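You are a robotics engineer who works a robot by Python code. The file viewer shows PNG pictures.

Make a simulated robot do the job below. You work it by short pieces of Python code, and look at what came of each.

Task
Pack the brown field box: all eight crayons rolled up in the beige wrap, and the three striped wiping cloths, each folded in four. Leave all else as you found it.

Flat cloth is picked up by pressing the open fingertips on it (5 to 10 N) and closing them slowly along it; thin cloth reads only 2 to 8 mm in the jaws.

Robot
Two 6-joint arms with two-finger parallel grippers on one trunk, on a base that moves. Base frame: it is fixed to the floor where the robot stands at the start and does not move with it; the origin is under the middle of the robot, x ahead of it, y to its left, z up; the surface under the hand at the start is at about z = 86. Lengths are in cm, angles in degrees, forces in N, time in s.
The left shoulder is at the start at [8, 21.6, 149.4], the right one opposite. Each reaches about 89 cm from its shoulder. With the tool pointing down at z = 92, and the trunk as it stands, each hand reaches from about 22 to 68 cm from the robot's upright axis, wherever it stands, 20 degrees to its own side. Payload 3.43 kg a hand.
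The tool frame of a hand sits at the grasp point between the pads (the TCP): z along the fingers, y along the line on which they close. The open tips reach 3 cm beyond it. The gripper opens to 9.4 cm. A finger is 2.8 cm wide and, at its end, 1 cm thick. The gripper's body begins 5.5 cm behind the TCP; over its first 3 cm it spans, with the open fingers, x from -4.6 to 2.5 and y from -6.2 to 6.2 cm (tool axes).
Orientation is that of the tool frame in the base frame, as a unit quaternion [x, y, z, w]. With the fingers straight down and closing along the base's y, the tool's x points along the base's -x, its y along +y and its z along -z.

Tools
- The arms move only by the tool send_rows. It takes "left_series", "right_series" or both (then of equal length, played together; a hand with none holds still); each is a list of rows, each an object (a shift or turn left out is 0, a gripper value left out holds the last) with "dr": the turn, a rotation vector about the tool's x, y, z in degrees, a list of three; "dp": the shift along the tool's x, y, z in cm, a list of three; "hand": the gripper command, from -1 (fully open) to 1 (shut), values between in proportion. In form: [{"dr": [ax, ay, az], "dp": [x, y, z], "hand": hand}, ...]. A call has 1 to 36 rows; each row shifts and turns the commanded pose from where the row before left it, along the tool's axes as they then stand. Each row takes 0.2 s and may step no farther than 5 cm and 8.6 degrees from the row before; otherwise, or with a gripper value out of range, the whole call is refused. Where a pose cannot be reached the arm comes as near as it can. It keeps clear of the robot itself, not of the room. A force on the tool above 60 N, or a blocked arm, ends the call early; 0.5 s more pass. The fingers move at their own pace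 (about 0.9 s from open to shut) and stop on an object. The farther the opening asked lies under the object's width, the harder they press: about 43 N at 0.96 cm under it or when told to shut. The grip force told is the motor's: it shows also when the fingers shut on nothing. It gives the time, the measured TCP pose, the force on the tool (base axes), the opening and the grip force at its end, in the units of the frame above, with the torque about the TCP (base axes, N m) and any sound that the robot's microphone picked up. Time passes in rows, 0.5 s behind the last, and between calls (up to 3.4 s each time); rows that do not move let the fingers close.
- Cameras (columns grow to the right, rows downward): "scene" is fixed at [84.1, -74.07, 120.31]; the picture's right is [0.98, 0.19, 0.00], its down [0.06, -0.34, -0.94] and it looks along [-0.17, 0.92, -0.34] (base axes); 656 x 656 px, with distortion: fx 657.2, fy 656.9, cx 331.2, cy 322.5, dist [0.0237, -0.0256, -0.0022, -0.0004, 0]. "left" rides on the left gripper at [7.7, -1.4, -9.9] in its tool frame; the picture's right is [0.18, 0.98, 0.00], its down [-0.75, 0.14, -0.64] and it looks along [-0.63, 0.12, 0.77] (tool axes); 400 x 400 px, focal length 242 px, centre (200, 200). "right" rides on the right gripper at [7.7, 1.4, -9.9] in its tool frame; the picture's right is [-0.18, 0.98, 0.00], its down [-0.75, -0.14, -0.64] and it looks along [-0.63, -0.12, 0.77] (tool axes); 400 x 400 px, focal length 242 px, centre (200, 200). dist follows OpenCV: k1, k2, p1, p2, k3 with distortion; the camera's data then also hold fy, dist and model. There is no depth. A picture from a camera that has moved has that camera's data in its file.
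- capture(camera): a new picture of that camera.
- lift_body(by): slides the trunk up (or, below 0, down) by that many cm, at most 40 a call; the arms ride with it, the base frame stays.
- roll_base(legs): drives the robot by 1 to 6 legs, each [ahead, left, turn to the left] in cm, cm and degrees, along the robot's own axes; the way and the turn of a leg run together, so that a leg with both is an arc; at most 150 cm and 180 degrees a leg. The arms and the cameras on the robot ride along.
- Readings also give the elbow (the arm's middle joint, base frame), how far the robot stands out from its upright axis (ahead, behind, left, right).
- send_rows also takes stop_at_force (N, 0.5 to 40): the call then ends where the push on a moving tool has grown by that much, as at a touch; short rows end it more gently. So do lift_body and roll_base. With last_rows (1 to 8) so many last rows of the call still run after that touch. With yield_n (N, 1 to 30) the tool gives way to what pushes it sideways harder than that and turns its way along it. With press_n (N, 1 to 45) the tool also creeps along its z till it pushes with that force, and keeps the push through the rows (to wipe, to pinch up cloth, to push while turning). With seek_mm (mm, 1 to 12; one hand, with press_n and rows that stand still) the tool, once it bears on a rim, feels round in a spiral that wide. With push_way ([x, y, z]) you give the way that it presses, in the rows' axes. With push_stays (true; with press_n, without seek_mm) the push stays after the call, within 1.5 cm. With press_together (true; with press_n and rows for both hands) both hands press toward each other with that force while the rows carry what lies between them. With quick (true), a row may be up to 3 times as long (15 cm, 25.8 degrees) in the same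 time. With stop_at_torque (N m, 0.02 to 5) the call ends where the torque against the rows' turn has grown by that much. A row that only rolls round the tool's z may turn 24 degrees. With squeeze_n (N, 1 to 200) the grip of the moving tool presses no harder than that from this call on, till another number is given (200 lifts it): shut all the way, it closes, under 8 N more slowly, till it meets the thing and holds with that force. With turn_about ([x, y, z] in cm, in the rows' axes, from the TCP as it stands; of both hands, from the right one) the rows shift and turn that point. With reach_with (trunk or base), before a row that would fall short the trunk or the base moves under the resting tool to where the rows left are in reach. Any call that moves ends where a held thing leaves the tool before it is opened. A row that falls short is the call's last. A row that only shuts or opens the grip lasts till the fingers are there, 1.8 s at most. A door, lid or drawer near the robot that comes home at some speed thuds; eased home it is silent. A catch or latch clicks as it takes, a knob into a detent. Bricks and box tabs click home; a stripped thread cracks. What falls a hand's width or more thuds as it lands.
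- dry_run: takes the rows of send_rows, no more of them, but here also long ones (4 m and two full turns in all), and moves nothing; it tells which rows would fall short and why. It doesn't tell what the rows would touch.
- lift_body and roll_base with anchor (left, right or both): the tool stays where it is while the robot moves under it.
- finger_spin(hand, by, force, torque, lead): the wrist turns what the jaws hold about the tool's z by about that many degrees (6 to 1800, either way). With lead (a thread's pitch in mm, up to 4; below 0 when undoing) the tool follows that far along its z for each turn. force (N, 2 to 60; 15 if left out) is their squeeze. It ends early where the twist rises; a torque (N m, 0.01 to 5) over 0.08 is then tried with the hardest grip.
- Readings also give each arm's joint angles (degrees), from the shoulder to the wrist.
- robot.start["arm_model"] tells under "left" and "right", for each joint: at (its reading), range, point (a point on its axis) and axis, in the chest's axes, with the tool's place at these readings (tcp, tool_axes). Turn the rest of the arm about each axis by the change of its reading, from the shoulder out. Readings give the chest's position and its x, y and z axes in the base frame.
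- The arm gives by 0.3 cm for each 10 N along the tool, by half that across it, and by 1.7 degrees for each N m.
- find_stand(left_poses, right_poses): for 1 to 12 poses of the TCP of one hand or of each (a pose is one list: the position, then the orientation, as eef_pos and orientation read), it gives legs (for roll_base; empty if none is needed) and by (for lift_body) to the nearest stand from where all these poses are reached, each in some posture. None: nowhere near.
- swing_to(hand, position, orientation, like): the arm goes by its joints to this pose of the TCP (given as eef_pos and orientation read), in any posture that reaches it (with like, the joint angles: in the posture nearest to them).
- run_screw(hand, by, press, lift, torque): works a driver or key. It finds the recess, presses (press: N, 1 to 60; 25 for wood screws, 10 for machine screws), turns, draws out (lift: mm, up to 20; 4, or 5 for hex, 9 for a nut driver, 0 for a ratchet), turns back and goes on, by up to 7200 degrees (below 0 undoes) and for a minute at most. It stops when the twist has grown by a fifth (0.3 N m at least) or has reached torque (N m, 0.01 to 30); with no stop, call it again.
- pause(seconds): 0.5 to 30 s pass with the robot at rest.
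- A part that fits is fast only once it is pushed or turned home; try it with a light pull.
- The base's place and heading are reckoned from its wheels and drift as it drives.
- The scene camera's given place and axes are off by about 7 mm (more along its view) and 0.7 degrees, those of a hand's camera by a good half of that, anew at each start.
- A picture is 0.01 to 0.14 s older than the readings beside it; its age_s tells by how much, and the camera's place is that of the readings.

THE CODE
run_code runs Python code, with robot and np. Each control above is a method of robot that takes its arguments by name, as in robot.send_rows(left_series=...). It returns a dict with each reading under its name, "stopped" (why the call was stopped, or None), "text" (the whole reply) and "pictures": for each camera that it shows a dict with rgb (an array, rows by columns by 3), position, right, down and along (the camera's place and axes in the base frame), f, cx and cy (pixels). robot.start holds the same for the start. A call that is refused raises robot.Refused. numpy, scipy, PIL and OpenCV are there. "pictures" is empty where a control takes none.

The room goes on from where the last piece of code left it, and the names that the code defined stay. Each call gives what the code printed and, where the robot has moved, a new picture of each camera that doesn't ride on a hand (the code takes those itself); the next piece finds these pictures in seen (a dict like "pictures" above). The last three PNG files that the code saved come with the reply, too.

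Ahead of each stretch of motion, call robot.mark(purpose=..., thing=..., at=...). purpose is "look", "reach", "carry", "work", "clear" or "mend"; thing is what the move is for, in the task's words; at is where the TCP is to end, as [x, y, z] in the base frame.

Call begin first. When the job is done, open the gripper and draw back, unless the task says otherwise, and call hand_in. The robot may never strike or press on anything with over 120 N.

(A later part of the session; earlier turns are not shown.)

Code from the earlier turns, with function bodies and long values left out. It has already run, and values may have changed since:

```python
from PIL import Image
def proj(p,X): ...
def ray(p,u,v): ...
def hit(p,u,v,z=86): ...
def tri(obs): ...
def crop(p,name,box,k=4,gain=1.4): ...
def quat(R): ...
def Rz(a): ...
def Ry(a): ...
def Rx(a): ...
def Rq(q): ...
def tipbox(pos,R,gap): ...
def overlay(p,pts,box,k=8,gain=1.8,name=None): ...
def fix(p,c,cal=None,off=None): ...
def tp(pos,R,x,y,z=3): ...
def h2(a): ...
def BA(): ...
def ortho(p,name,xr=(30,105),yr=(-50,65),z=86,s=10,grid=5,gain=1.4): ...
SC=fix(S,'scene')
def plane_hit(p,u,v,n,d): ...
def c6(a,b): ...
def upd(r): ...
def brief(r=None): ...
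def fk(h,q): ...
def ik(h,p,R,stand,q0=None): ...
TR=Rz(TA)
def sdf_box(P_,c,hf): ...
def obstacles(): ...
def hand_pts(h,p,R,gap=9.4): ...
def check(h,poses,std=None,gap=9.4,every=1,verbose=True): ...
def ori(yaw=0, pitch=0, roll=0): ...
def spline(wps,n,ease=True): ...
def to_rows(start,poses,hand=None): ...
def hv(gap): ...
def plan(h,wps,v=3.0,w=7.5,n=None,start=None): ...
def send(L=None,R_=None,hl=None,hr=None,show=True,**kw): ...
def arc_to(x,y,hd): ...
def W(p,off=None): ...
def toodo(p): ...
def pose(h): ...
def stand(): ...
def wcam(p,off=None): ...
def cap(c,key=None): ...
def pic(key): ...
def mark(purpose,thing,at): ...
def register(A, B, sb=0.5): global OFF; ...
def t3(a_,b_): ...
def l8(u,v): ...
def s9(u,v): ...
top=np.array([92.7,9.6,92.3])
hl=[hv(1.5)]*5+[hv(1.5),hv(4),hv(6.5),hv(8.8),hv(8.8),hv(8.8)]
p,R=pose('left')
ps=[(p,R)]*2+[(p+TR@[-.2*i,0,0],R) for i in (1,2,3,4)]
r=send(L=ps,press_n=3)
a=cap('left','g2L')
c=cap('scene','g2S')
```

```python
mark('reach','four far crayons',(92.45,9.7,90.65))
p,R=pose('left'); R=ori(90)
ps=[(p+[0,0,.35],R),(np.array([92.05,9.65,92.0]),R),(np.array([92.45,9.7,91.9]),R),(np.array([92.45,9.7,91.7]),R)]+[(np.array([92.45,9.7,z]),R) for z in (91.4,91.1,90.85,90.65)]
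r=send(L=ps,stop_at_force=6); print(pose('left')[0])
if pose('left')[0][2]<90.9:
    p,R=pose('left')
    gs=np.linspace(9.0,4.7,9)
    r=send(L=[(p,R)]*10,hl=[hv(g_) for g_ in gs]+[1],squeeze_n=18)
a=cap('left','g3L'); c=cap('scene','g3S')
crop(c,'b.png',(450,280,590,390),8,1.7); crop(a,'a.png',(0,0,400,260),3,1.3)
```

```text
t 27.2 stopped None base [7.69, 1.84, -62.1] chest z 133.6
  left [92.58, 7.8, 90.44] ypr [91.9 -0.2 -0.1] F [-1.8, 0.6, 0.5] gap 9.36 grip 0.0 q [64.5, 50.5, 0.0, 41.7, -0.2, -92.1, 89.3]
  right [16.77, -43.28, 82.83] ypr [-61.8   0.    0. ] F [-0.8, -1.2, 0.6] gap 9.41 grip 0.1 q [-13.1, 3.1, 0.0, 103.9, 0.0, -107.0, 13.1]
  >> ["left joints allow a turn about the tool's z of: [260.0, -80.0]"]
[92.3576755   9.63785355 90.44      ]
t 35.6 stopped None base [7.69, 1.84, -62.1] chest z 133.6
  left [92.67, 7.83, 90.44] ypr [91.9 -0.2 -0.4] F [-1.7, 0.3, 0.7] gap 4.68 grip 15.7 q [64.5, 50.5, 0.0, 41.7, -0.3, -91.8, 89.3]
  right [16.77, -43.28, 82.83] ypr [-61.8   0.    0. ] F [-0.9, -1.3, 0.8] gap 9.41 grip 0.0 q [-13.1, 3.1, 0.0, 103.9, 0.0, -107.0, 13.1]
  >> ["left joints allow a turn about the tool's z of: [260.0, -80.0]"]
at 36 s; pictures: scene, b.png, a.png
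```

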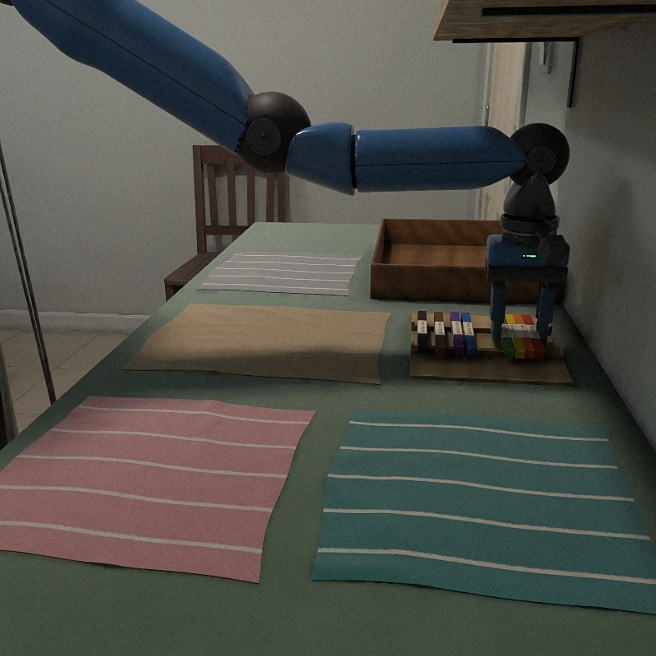

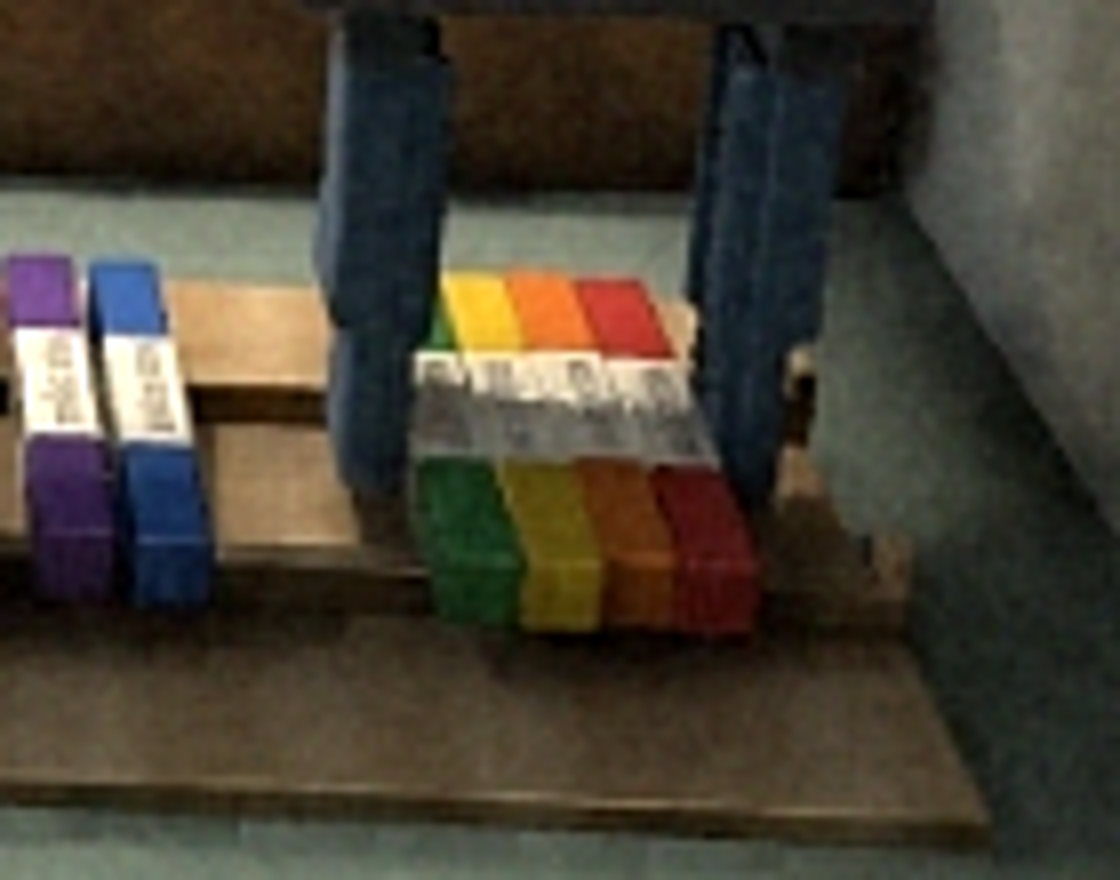

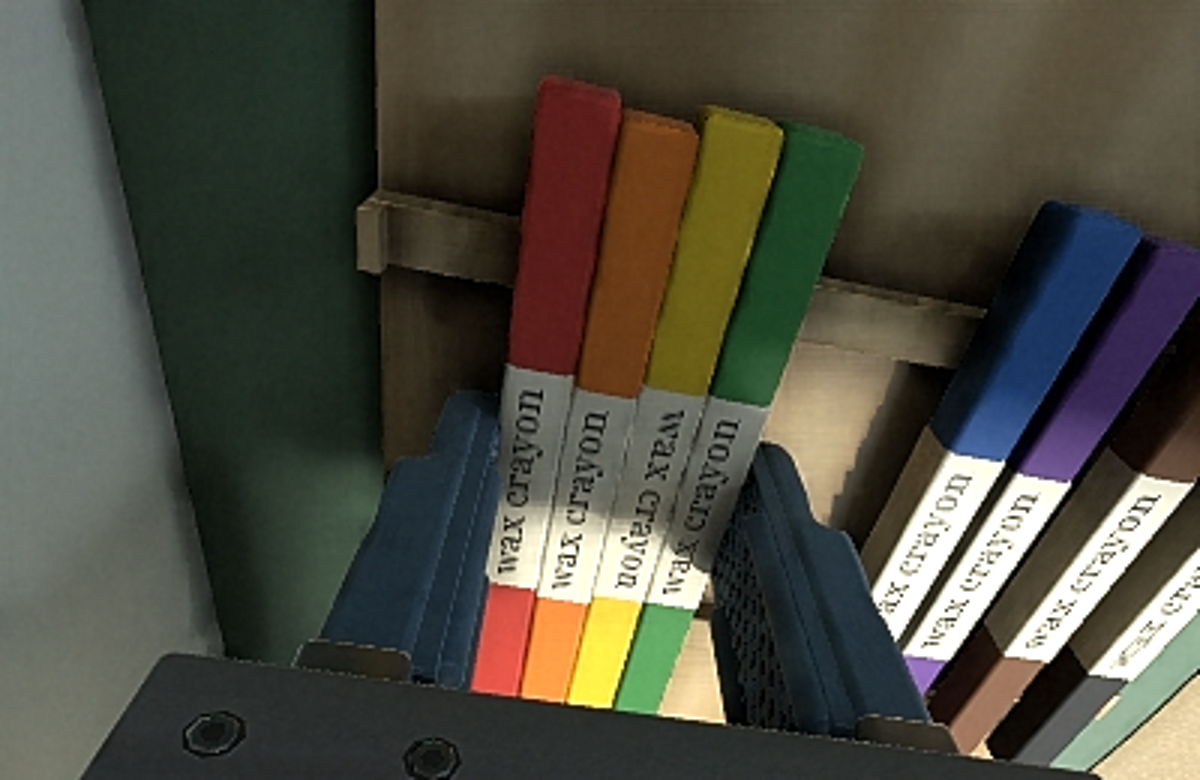

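```python
B1=np.array([63.0,7.7,89.15])
mark('carry','four crayons to the beige wrap',B1)
r=upd(robot.lift_body(by=5.5)); brief(r)
p,R=pose('left')
ps=plan('left',[((78,8.6,94),ori(90)),((66,7.9,91.6),ori(90)),(B1+[0,0,1.2],ori(90))],v=3); e,w_,_=check('left',ps,gap=4.7); print(len(ps))
if e<.2 and r['left_finger_gap']>4.4:
    send(L=ps); print(pose('left')[0])
a=cap('left','w1L'); c=cap('scene','w1S')
crop(c,'b.png',(110,250,410,400),4,1.5); crop(a,'a.png',(0,0,400,260),3,1.2)
ortho(a,'c.png',xr=(40,80),yr=(-10,25),z=86.15,s=22,grid=2,gain=1.1)
```

```text
t 37.2 stopped None base [7.69, 1.84, -62.1] chest z 139.08
  left [92.61, 7.85, 95.85] ypr [91.9 -0.3 -0.3] F [-2.4, 1.5, -0.5] gap 4.68 grip 15.8 q [64.5, 50.3, 0.0, 42.0, -0.3, -92.0, 89.3]
  right [16.79, -43.28, 88.25] ypr [-61.8   0.1  -0.1] F [0.0, 0.1, -0.3] gap 9.41 grip 0.0 q [-13.1, 3.0, 0.0, 103.8, 0.0, -106.9, 13.1]
left ik err 0.0 {'shelf': np.float64(3.5), 'table': np.float64(2.9)} qmin [  64.   -3.   49.   -0. -113.   89.] qmax [ 65.  47. 114.  -0. -95.  90.]
13
t 40.4 stopped None base [7.69, 1.84, -62.1] chest z 139.08
  left [63.16, 6.56, 90.46] ypr [92.4  0.2 -0.1] F [-0.8, 1.8, -0.9] gap 4.68 grip 15.9 q [64.9, -2.8, 0.0, 114.5, 0.3, -111.5, 89.5]
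  right [16.77, -43.29, 88.35] ypr [-61.8   0.    0. ] F [0.7, -0.2, -0.6] gap 9.41 grip 0.1 q [-13.1, 3.1, 0.0, 103.9, 0.0, -107.1, 13.1]
  >> ["left joints allow a turn about the tool's z of: [260.0, -80.0]"]
[62.97810349  7.65928128 90.46      ]
at 41 s; pictures: scene, b.png, a.png, c.png
```

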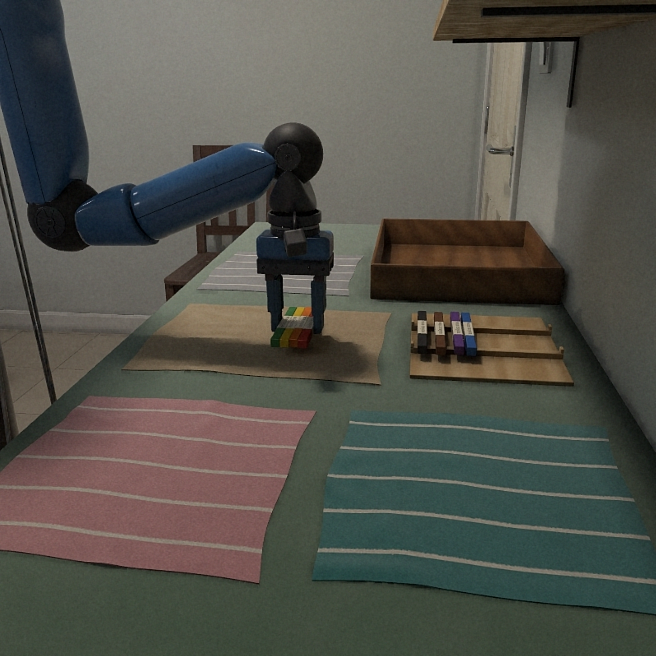

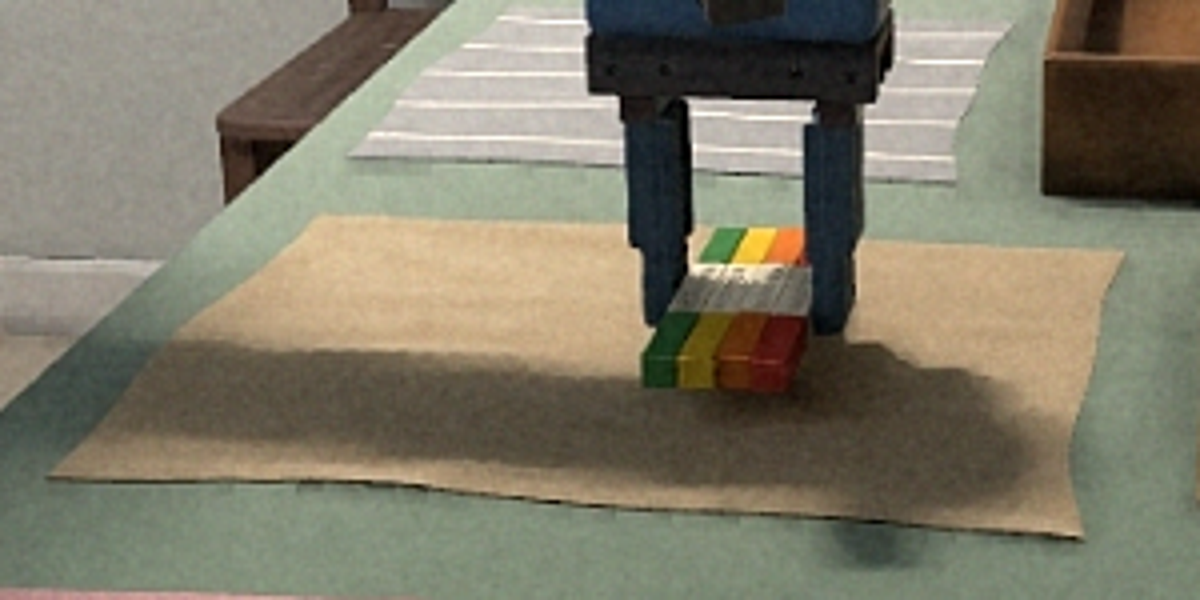

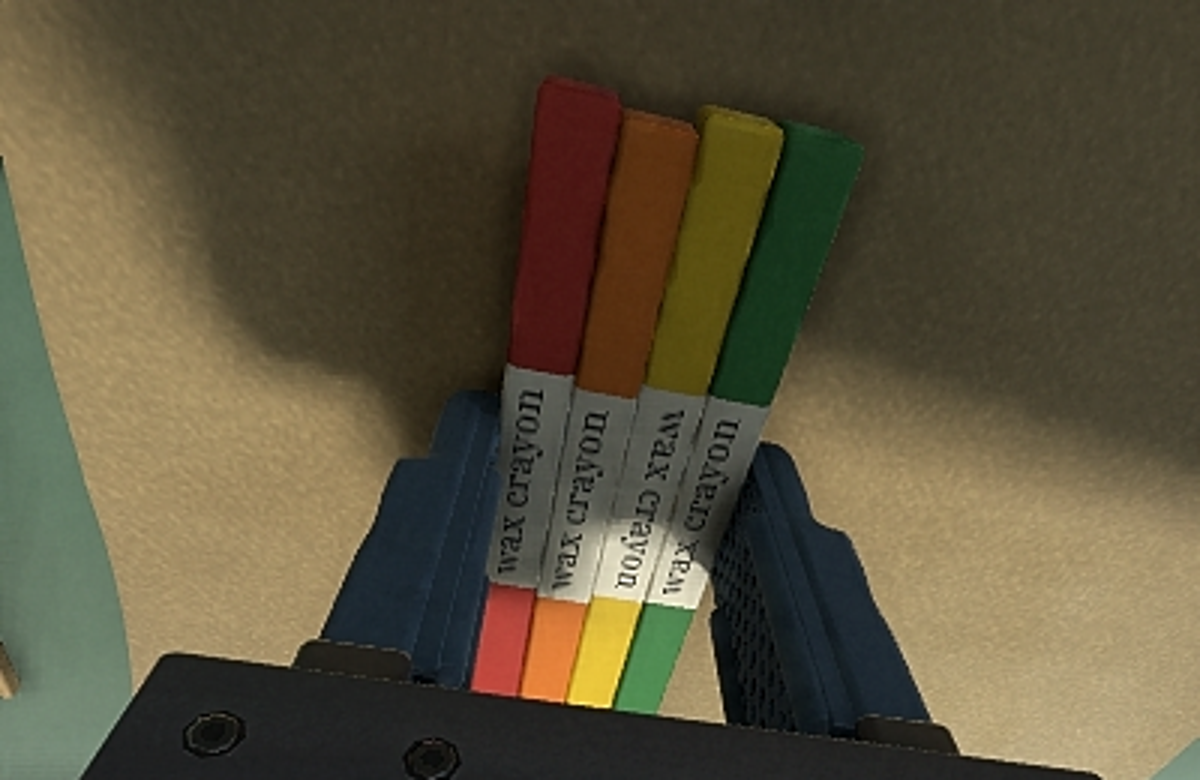

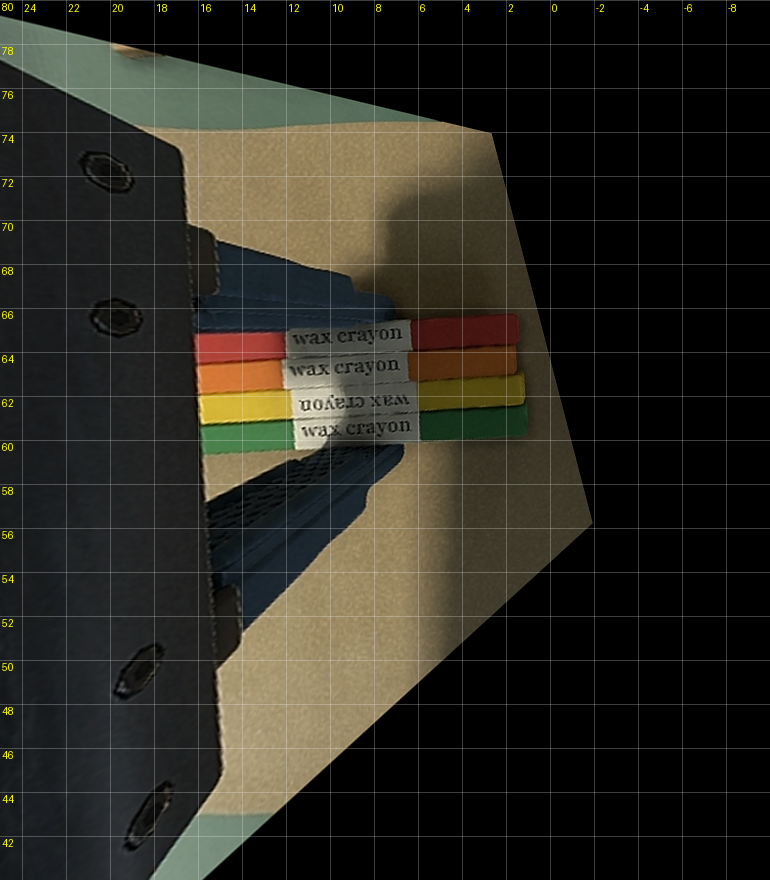

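```python
p,R=pose('left'); R=ori(90)
ps=[(np.array([62.9,7.7,z]),R) for z in (90.0,89.65,89.45,89.3,89.15,89.0,88.85)]
r=send(L=ps,stop_at_force=5); p,R=pose('left'); print(p)
B1=p.copy()
if r['stopped']:
    G2=np.array([83.0,9.15,90.65])
    mark('clear','four crayons on the beige wrap',p+[0,0,2.5])
    q=p+[0,0,.15]
    r=send(L=[(q,R),(q,R)],hl=[None,hv(6.2)],show=False)
    mark('reach','four near crayons',G2)
    ps=plan('left',[(q+[.3,0,2.4],ori(90)),((72,8.4,93.2),ori(90)),((80.5,9.0,93.2),ori(90)),(G2+[0,0,1.8],ori(90))],v=2.8); check('left',ps,gap=8.6); print(len(ps))
    send(L=ps,hl=np.linspace(hv(6.2),hv(8.7),len(ps))); print(pose('left')[0])
a=cap('left','g4L'); c=cap('scene','g4S')
crop(c,'b.png',(230,260,530,400),4,1.5); crop(a,'a.png',(0,0,400,260),3,1.2)
ortho(a,'c.png',xr=(72,92),yr=(0,20),z=88.45,s=45,grid=2,gain=1.2)
```

```text
t 44.7 stopped stopped in row 7 (left hand): the force on the tool changed by as much as was asked; the commanded pose now lies on the row's line, as far along as the tool got base [7.69, 1.84, -62.1] chest z 139.08
  left [63.1, 6.55, 89.15] ypr [92.4 -0.1 -0.1] F [-2.0, 0.4, 0.5] gap 4.68 grip 16.2 q [64.7, -3.4, 0.0, 112.7, -0.1, -109.1, 89.6]
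  right [16.77, -43.29, 88.34] ypr [-61.8   0.    0. ] F [0.4, -0.5, -0.2] gap 9.41 grip 0.0 q [-13.1, 3.1, 0.0, 103.9, 0.0, -107.1, 13.1]
  >> ["left joints allow a turn about the tool's z of: [260.0, -80.0]", "stopped in row 7 (left hand): the force on the tool changed by as much as was asked; the commanded pose now lies on the row's line, as far along as the tool got"]
[62.9183736   7.64777737 89.15      ]
left ik err 0.02 {'table': np.float64(3.0)} qmin [  65.   -3.   73.   -0. -115.   89.] qmax [  65.   30.  116.   -0. -103.   89.]
13
t 48.7 stopped None base [7.69, 1.84, -62.1] chest z 139.08
  left [83.28, 7.56, 92.42] ypr [92.4  0.1  0.4] F [-1.4, 0.8, 0.4] gap 8.78 grip 0.0 q [64.8, 30.0, 0.0, 72.8, 0.1, -103.1, 89.5]
  right [16.78, -43.29, 88.35] ypr [-61.8   0.    0. ] F [0.6, -0.4, -0.3] gap 9.41 grip 0.1 q [-13.1, 3.1, 0.0, 103.9, 0.0, -107.1, 13.1]
  >> ["left joints allow a turn about the tool's z of: [260.0, -80.0]"]
[83.06663791  9.16433442 92.42      ]
at 49 s; pictures: scene, b.png, a.png, c.png
```

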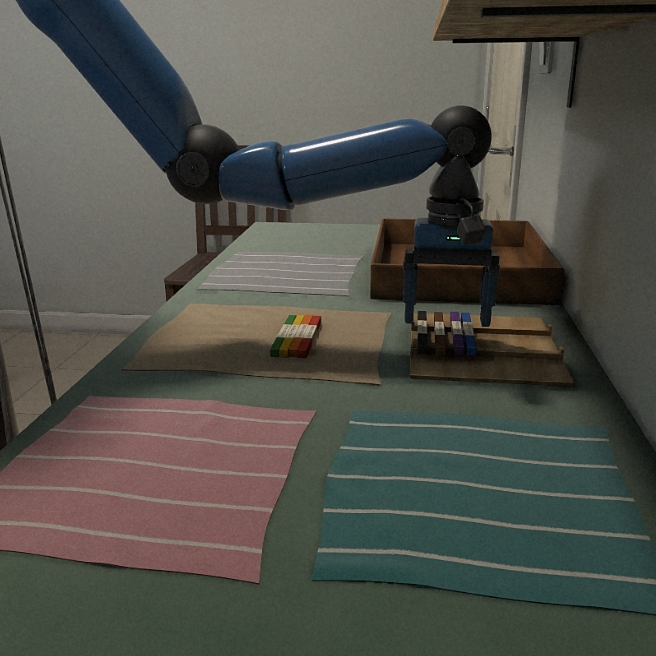

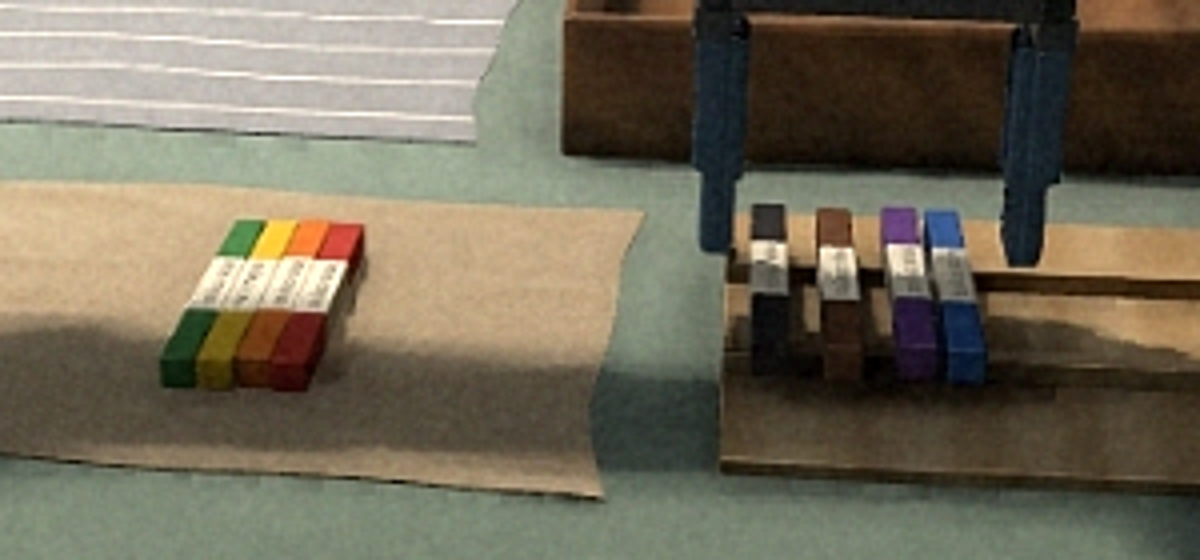

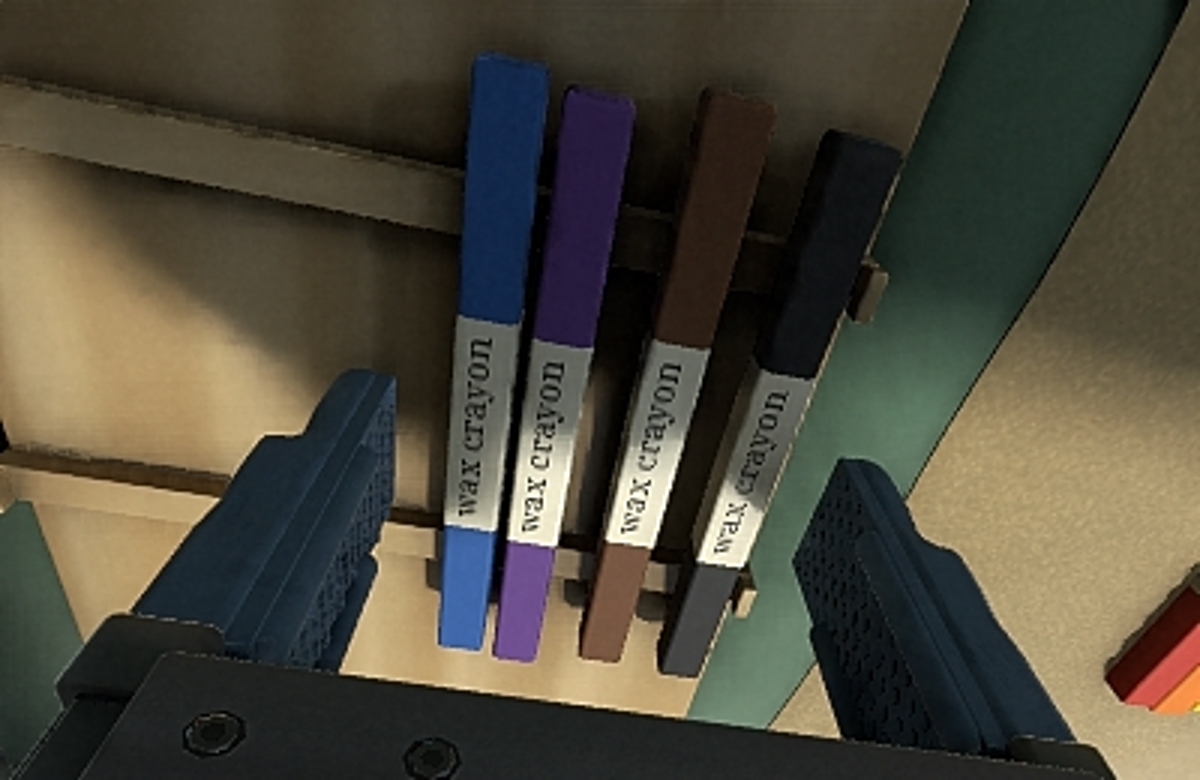

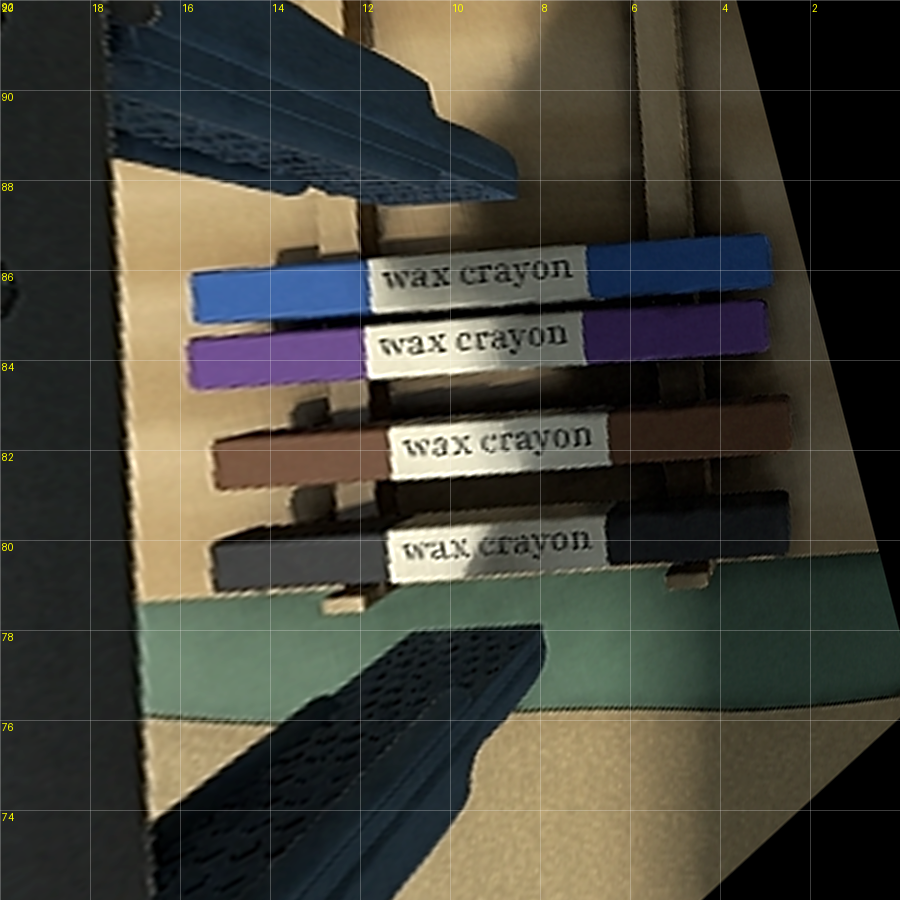

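```python
R=ori(90); G2=np.array([82.95,9.15,90.6])
r=send(L=plan('left',[(G2,R)],n=4),hl=hv(8.3),show=False); print(pose('left')[0])
p,R=pose('left')
r=send(L=[(p,R)]*3,hl=[hv(6.8),hv(5.4),1],squeeze_n=18)
if 4.4<r['left_finger_gap']<5:
    zg=pose('left')[0][2]
    B2=B1+[0,0,1.18+zg-90.44]
    mark('carry','four crayons to the beige wrap',B2)
    ps=plan('left',[(p+[-.5,0,2.2],ori(90)),((74,8.5,93.0),ori(90)),(B2+[1.5,.1,1.3],ori(90)),(B2+[0,0,.8],ori(90))],v=2.5); check('left',ps,gap=4.7); print(len(ps))
    send(L=ps); print(pose('left')[0],B2)
a=cap('left','w2L'); c=cap('scene','w2S')
crop(c,'b.png',(240,280,360,380),9,1.5); crop(a,'a.png',(0,0,400,260),3,1.2)
```

```text
[82.98817021  9.10234393 90.52      ]
t 56.8 stopped None base [7.69, 1.84, -62.1] chest z 139.08
  left [83.16, 7.52, 90.55] ypr [91.9  0.  -0.2] F [-2.8, -0.2, 1.9] gap 4.68 grip 15.5 q [64.7, 29.2, 0.0, 70.7, 0.0, -99.9, 89.1]
  right [16.78, -43.29, 88.35] ypr [-61.8   0.    0. ] F [0.3, -0.5, -0.2] gap 9.41 grip 0.0 q [-13.1, 3.1, 0.0, 103.9, 0.0, -107.1, 13.1]
  >> ["left joints allow a turn about the tool's z of: [260.0, -80.0]"]
left ik err 0.0 {'table': np.float64(3.8)} qmin [  65.   -3.   73.   -0. -114.   89.] qmax [  65.   29.  116.   -0. -102.   89.]
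14
t 60.2 stopped None base [7.69, 1.84, -62.1] chest z 139.08
  left [63.06, 6.56, 91.25] ypr [92.4  0.  -0.2] F [-0.5, 1.5, -0.8] gap 4.68 grip 15.3 q [64.8, -2.6, 0.0, 115.7, 0.0, -113.0, 89.5]
  right [16.78, -43.29, 88.35] ypr [-61.8   0.    0. ] F [0.2, -0.5, -0.3] gap 9.41 grip 0.1 q [-13.1, 3.1, 0.0, 103.9, 0.0, -107.1, 13.1]
  >> ["left joints allow a turn about the tool's z of: [260.0, -80.0]"]
[62.87813504  7.65676951 91.25      ] [62.9183736   7.64777737 90.44      ]
at 60 s; pictures: scene, b.png, a.png
```

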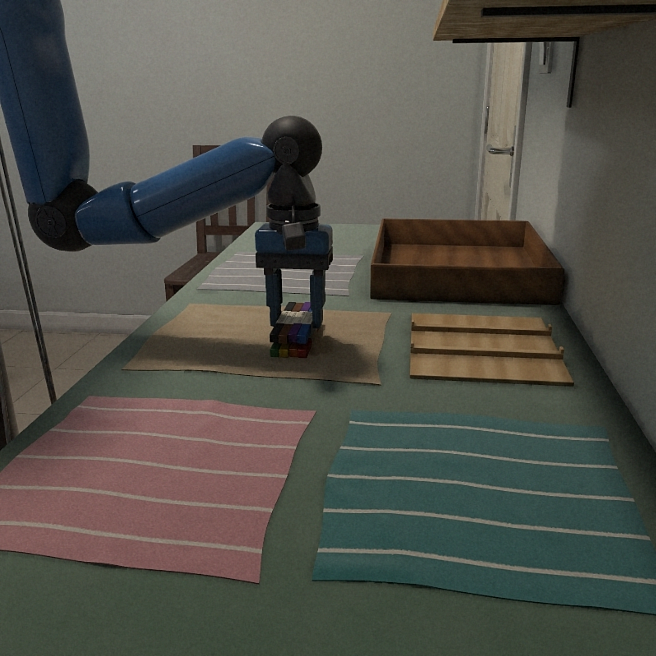

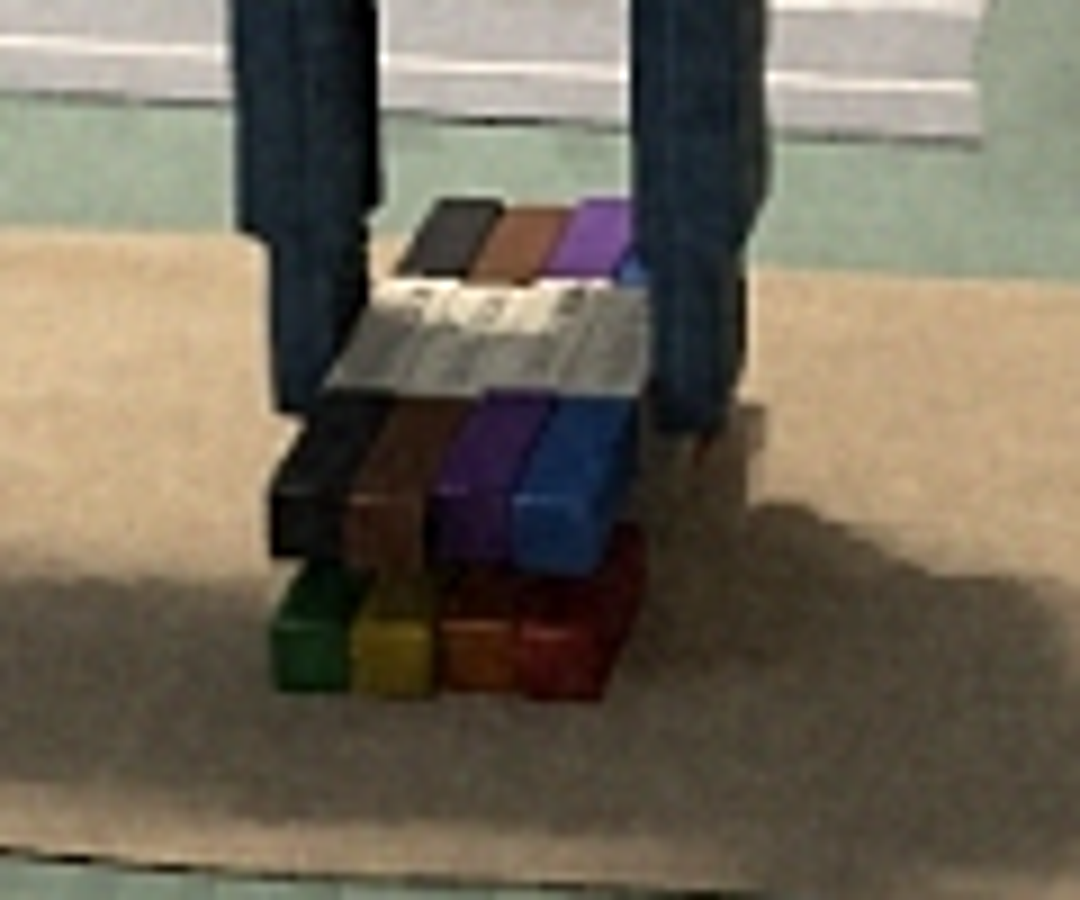

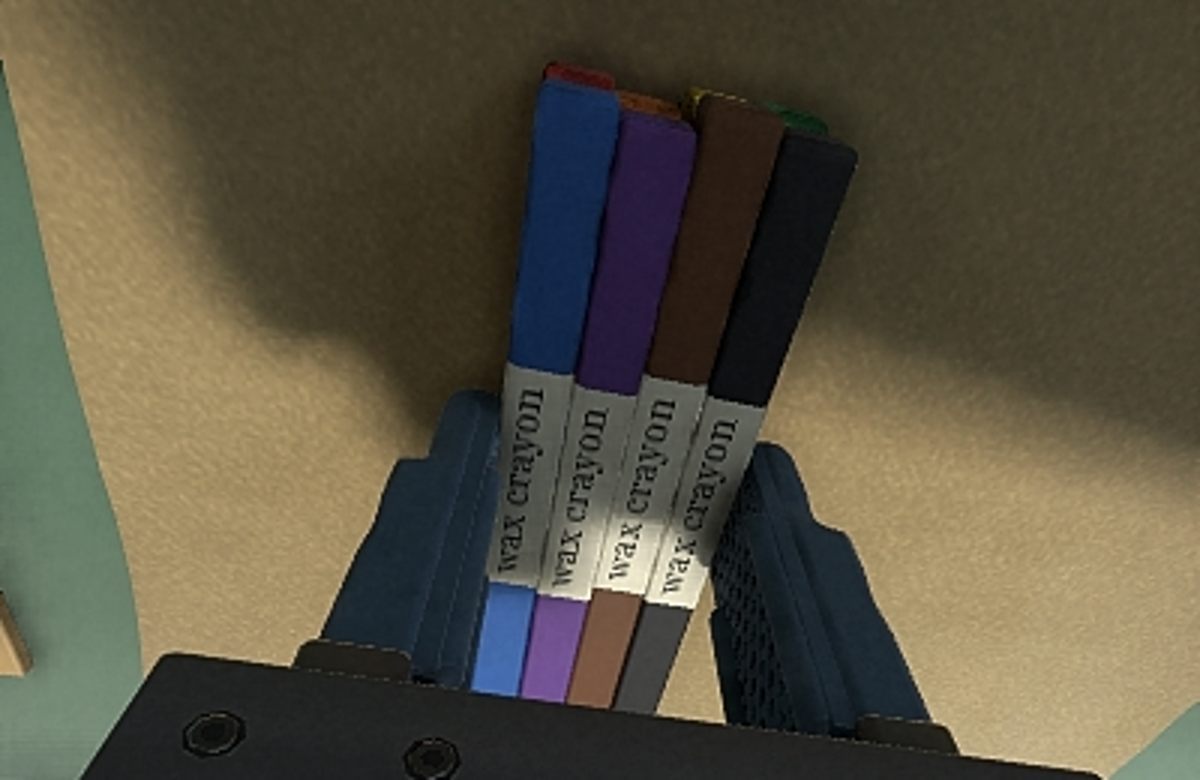

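```python
R=ori(90)
ps=[(np.array([62.92,7.65,z]),R) for z in (90.9,90.65,90.5,90.35,90.2)]
r=send(L=ps,stop_at_force=5); p,R=pose('left'); print(p)
mark('clear','eight crayons on the beige wrap',p+[0,0,5])
r=send(L=[(p,R)],hl=[hv(6.2)],show=False)
r=upd(robot.lift_body(by=5)); brief(r)
c=cap('scene','w3S'); crop(c,'b.png',(240,280,360,380),9,1.5)
def arc_to(x,y,hd):
    bx,by,h0,_=stand(); th=hd-h0
    d=Rz(-h0-th/2)@np.array([x-bx,y-by,0]); k=np.sinc(np.radians(th)/2/np.pi)
    return [float(round(d[0]/k,2)),float(round(d[1]/k,2)),float(round(th,2))]
leg=arc_to(7.0,7,1.5); print(leg)
mark('reach','beige wrap',(72.5,17.5,95))
r=upd(robot.roll_base(legs=[leg],anchor='left')); brief(r); print(stand(),r['stands out'])
a=cap('left','w4L'); b=cap('right','w4R'); c=cap('scene','w4S')
I=Image.new('RGB',(1600,800)); I.paste(crop(a,None,(0,0,400,400),2,1.2),(0,0)); I.paste(crop(b,None,(0,0,400,400),2,1.4),(800,0)); I.save('a.png')
overlay(c,np.r_[tipbox(*pose('left'),6.2),tipbox(*pose('right'),9.41)],(60,240,380,440),4,name='c.png')
```

```text
t 63.7 stopped None base [7.7, 1.84, -62.1] chest z 139.09
  left [63.14, 6.54, 90.35] ypr [92.4  0.  -0.2] F [-0.1, 0.8, 1.3] gap 4.68 grip 15.4 q [64.7, -2.9, 0.0, 114.3, 0.0, -111.3, 89.6]
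  right [16.77, -43.29, 88.35] ypr [-61.8   0.    0. ] F [0.3, -0.5, -0.4] gap 9.41 grip 0.1 q [-13.1, 3.1, 0.0, 103.9, 0.0, -107.0, 13.1]
  >> ["left joints allow a turn about the tool's z of: [260.0, -80.0]"]
[62.95861215  7.63878524 90.35      ]
t 65.9 stopped None base [7.69, 1.84, -62.1] chest z 144.1
  left [63.14, 6.58, 95.08] ypr [92.4  0.  -0.2] F [-2.5, 0.3, -1.2] gap 6.19 grip 0.0 q [64.8, -3.0, 0.0, 114.0, 0.0, -110.8, 89.5]
  right [16.82, -43.27, 93.31] ypr [-61.8   0.1  -0.1] F [-1.6, -0.9, 1.1] gap 9.41 grip 0.1 q [-13.2, 3.1, 0.0, 103.8, 0.0, -107.0, 13.2]
[-3.36, 4.71, 61.97]
t 74.8 stopped None base [7.37, 7.32, 0.9] chest z 144.09
  left [63.21, 7.01, 95.17] ypr [92.6  0.1  0.1] F [-1.3, 0.0, 0.3] gap 6.19 grip 0.1 q [-24.9, 29.3, 0.0, 69.7, 0.2, -99.1, 117.0]
  right [51.5, -5.44, 93.36] ypr [0.5 0.  0. ] F [-0.4, 0.1, -0.1] gap 9.41 grip 0.1 q [-13.2, 3.2, 0.0, 103.9, 0.0, -107.1, 13.2]
(np.float64(7.0584150092952225), np.float64(6.944480372646512), np.float64(1.9835845658071696), np.float64(144.08999999999997)) [61.0, 40.0, 35.0, 34.0]
at 75 s; pictures: scene, b.png, a.png, c.png
```

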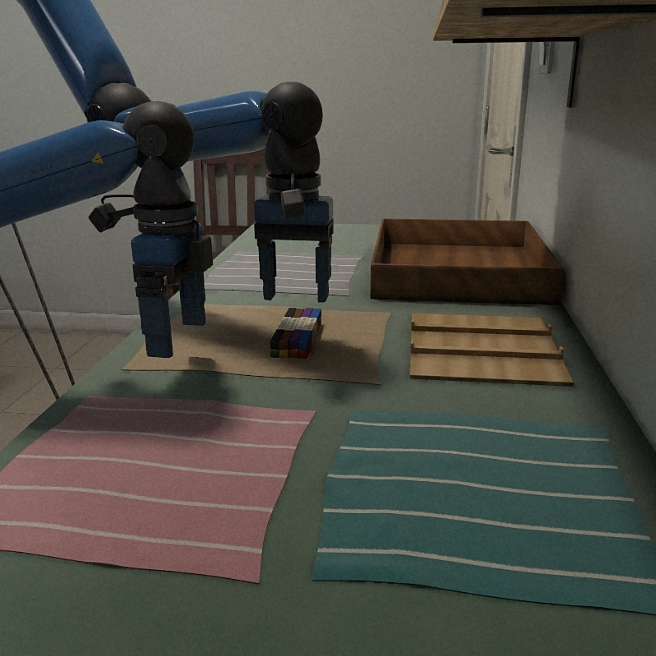

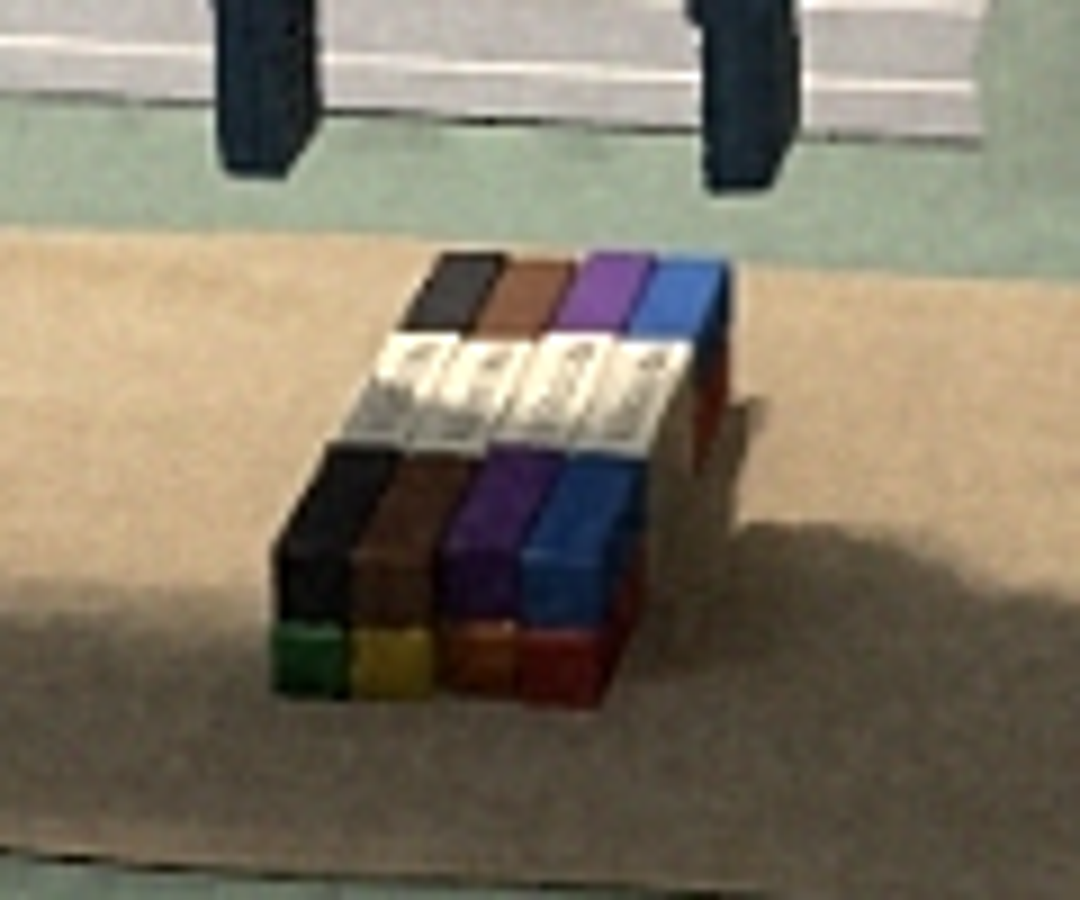

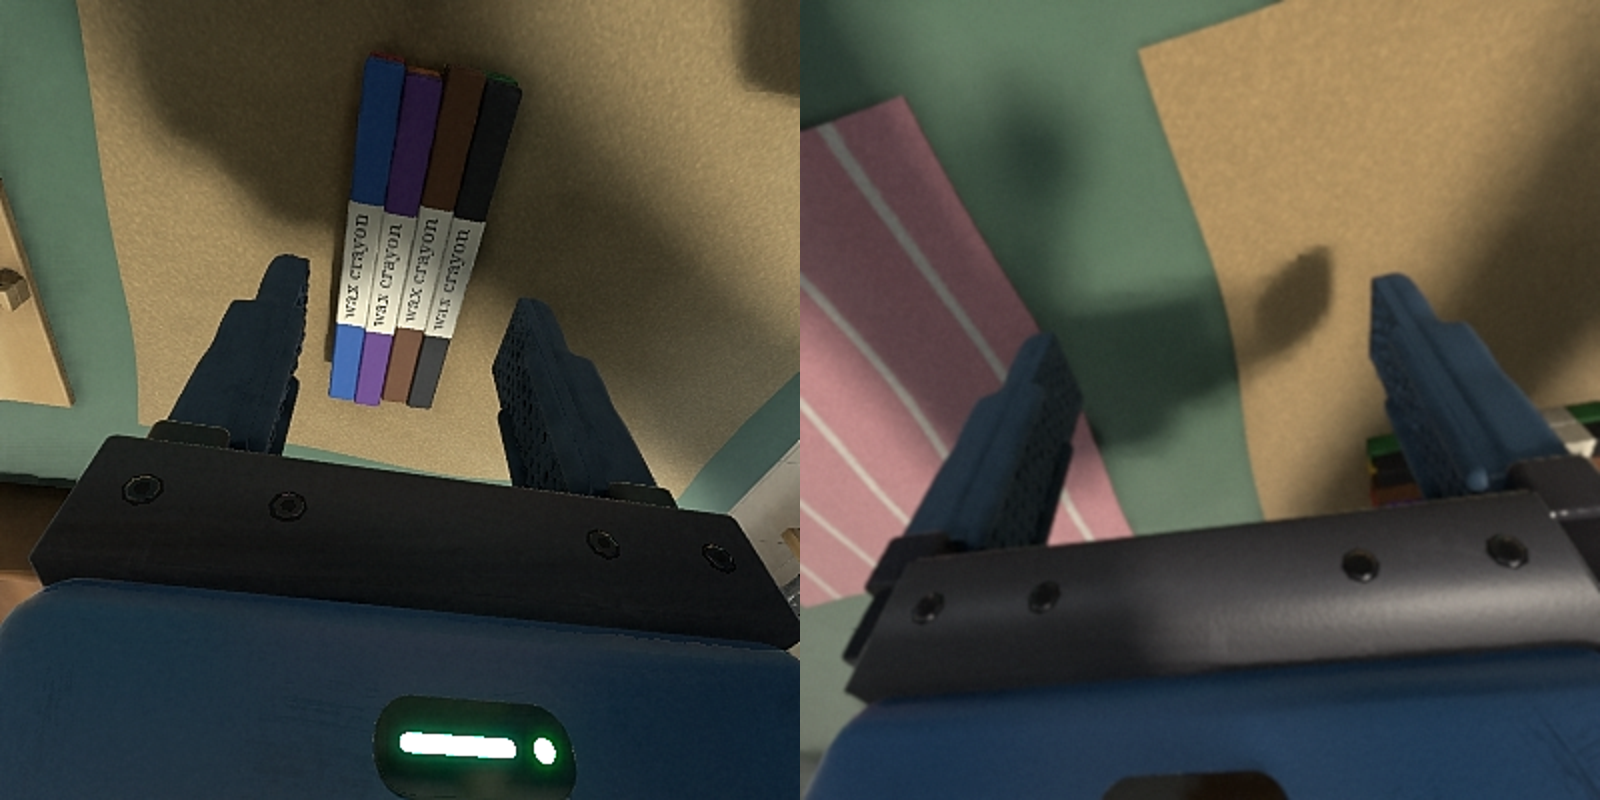

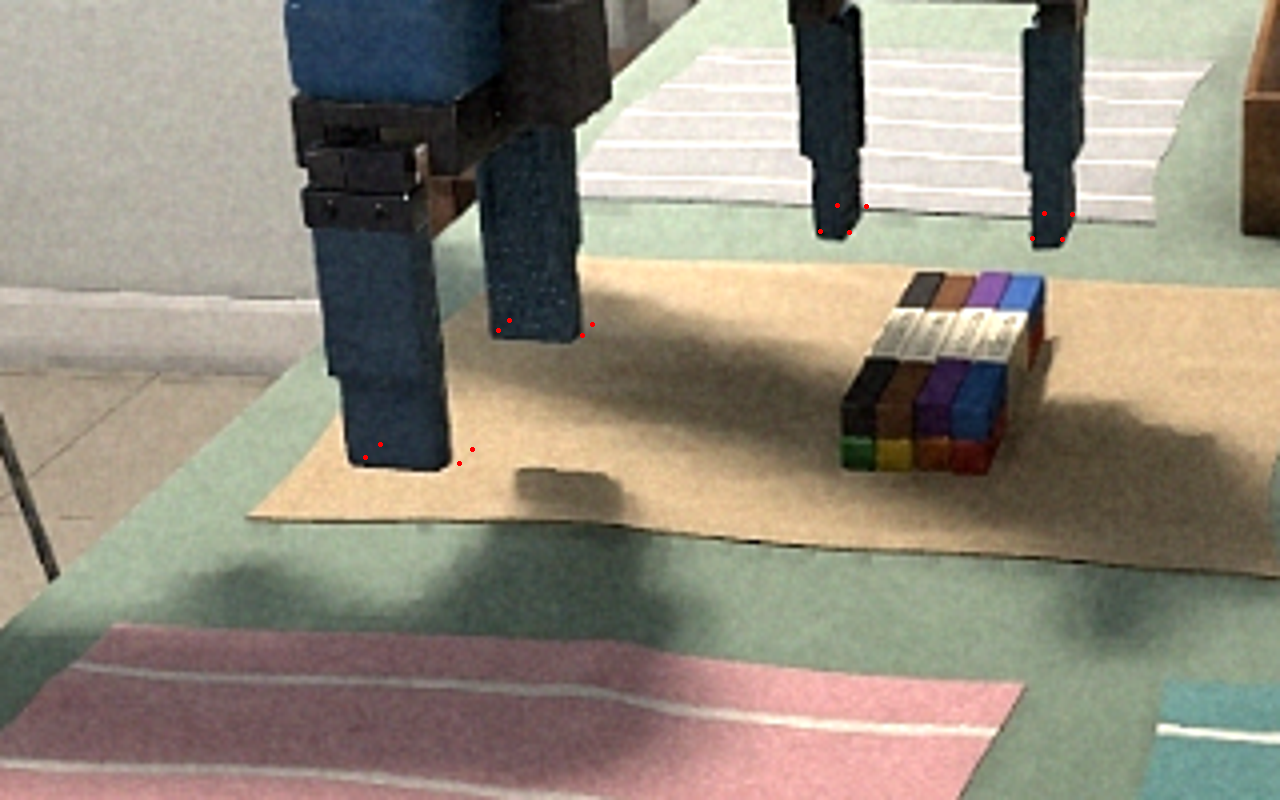

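```python
A_=[hit(b,339/2,50/2,86.1),hit(b,103/2,96/2,86.1),hit(b,24/2,124/2,86.1),hit(a,75/2,406/2,86.4)]
B_=[hit(SC,243/2,739/2,86.1),hit(SC,178/2,793/2,86.1),hit(SC,155/2,814/2,86.1),hit(SC,*c6(131,141),86.4)]
# block centre as it was laid
A_.append(np.mean([hit(a,u/2,v/2,88.47) for u,v in [(368,60),(522,90),(329,400),(431,409)]],0)); B_.append(np.array([62.94,7.66,88.47]))
for x,y in zip(A_,B_): print(x.round(2),y.round(2))
register(A_,B_,sb=1)
a=pic('w4L'); b=pic('w4R')
print(stand(),pose('left')[0],pose('right')[0])
I=Image.new('RGB',(1400,900)); I.paste(ortho(a,None,xr=(38,82),yr=(-10,25),z=86.1,s=20,grid=2,gain=1.1),(0,0)); I.paste(ortho(pic('w1S'),None,xr=(38,82),yr=(-10,25),z=86.1,s=20,grid=2,gain=1.4),(700,0)); I.save('a.png')
```

```text
[44.25 -5.73 86.1 ] [44.06 -6.3  86.1 ]
[ 44.3  -12.97  86.1 ] [ 43.98 -13.76  86.1 ]
[ 44.63 -15.78  86.1 ] [ 44.08 -16.3   86.1 ]
[77.13 20.63 86.4 ] [77.86 19.76 86.4 ]
[62.85  8.44 88.47] [62.94  7.66 88.47]
OFF [-0.02 -0.14  0.33] res [ 0.06  0.07  0.04  0.28  0.22  0.01 -0.36 -0.28  0.04 -0.09]
(np.float64(7.173076292871952), np.float64(7.1521226797841475), np.float64(0.8782545061330929), np.float64(144.08999999999997)) [63.14352442  7.23835829 95.17      ] [51.50629047 -5.27968413 93.36      ]
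at 75 s; pictures: a.png
```

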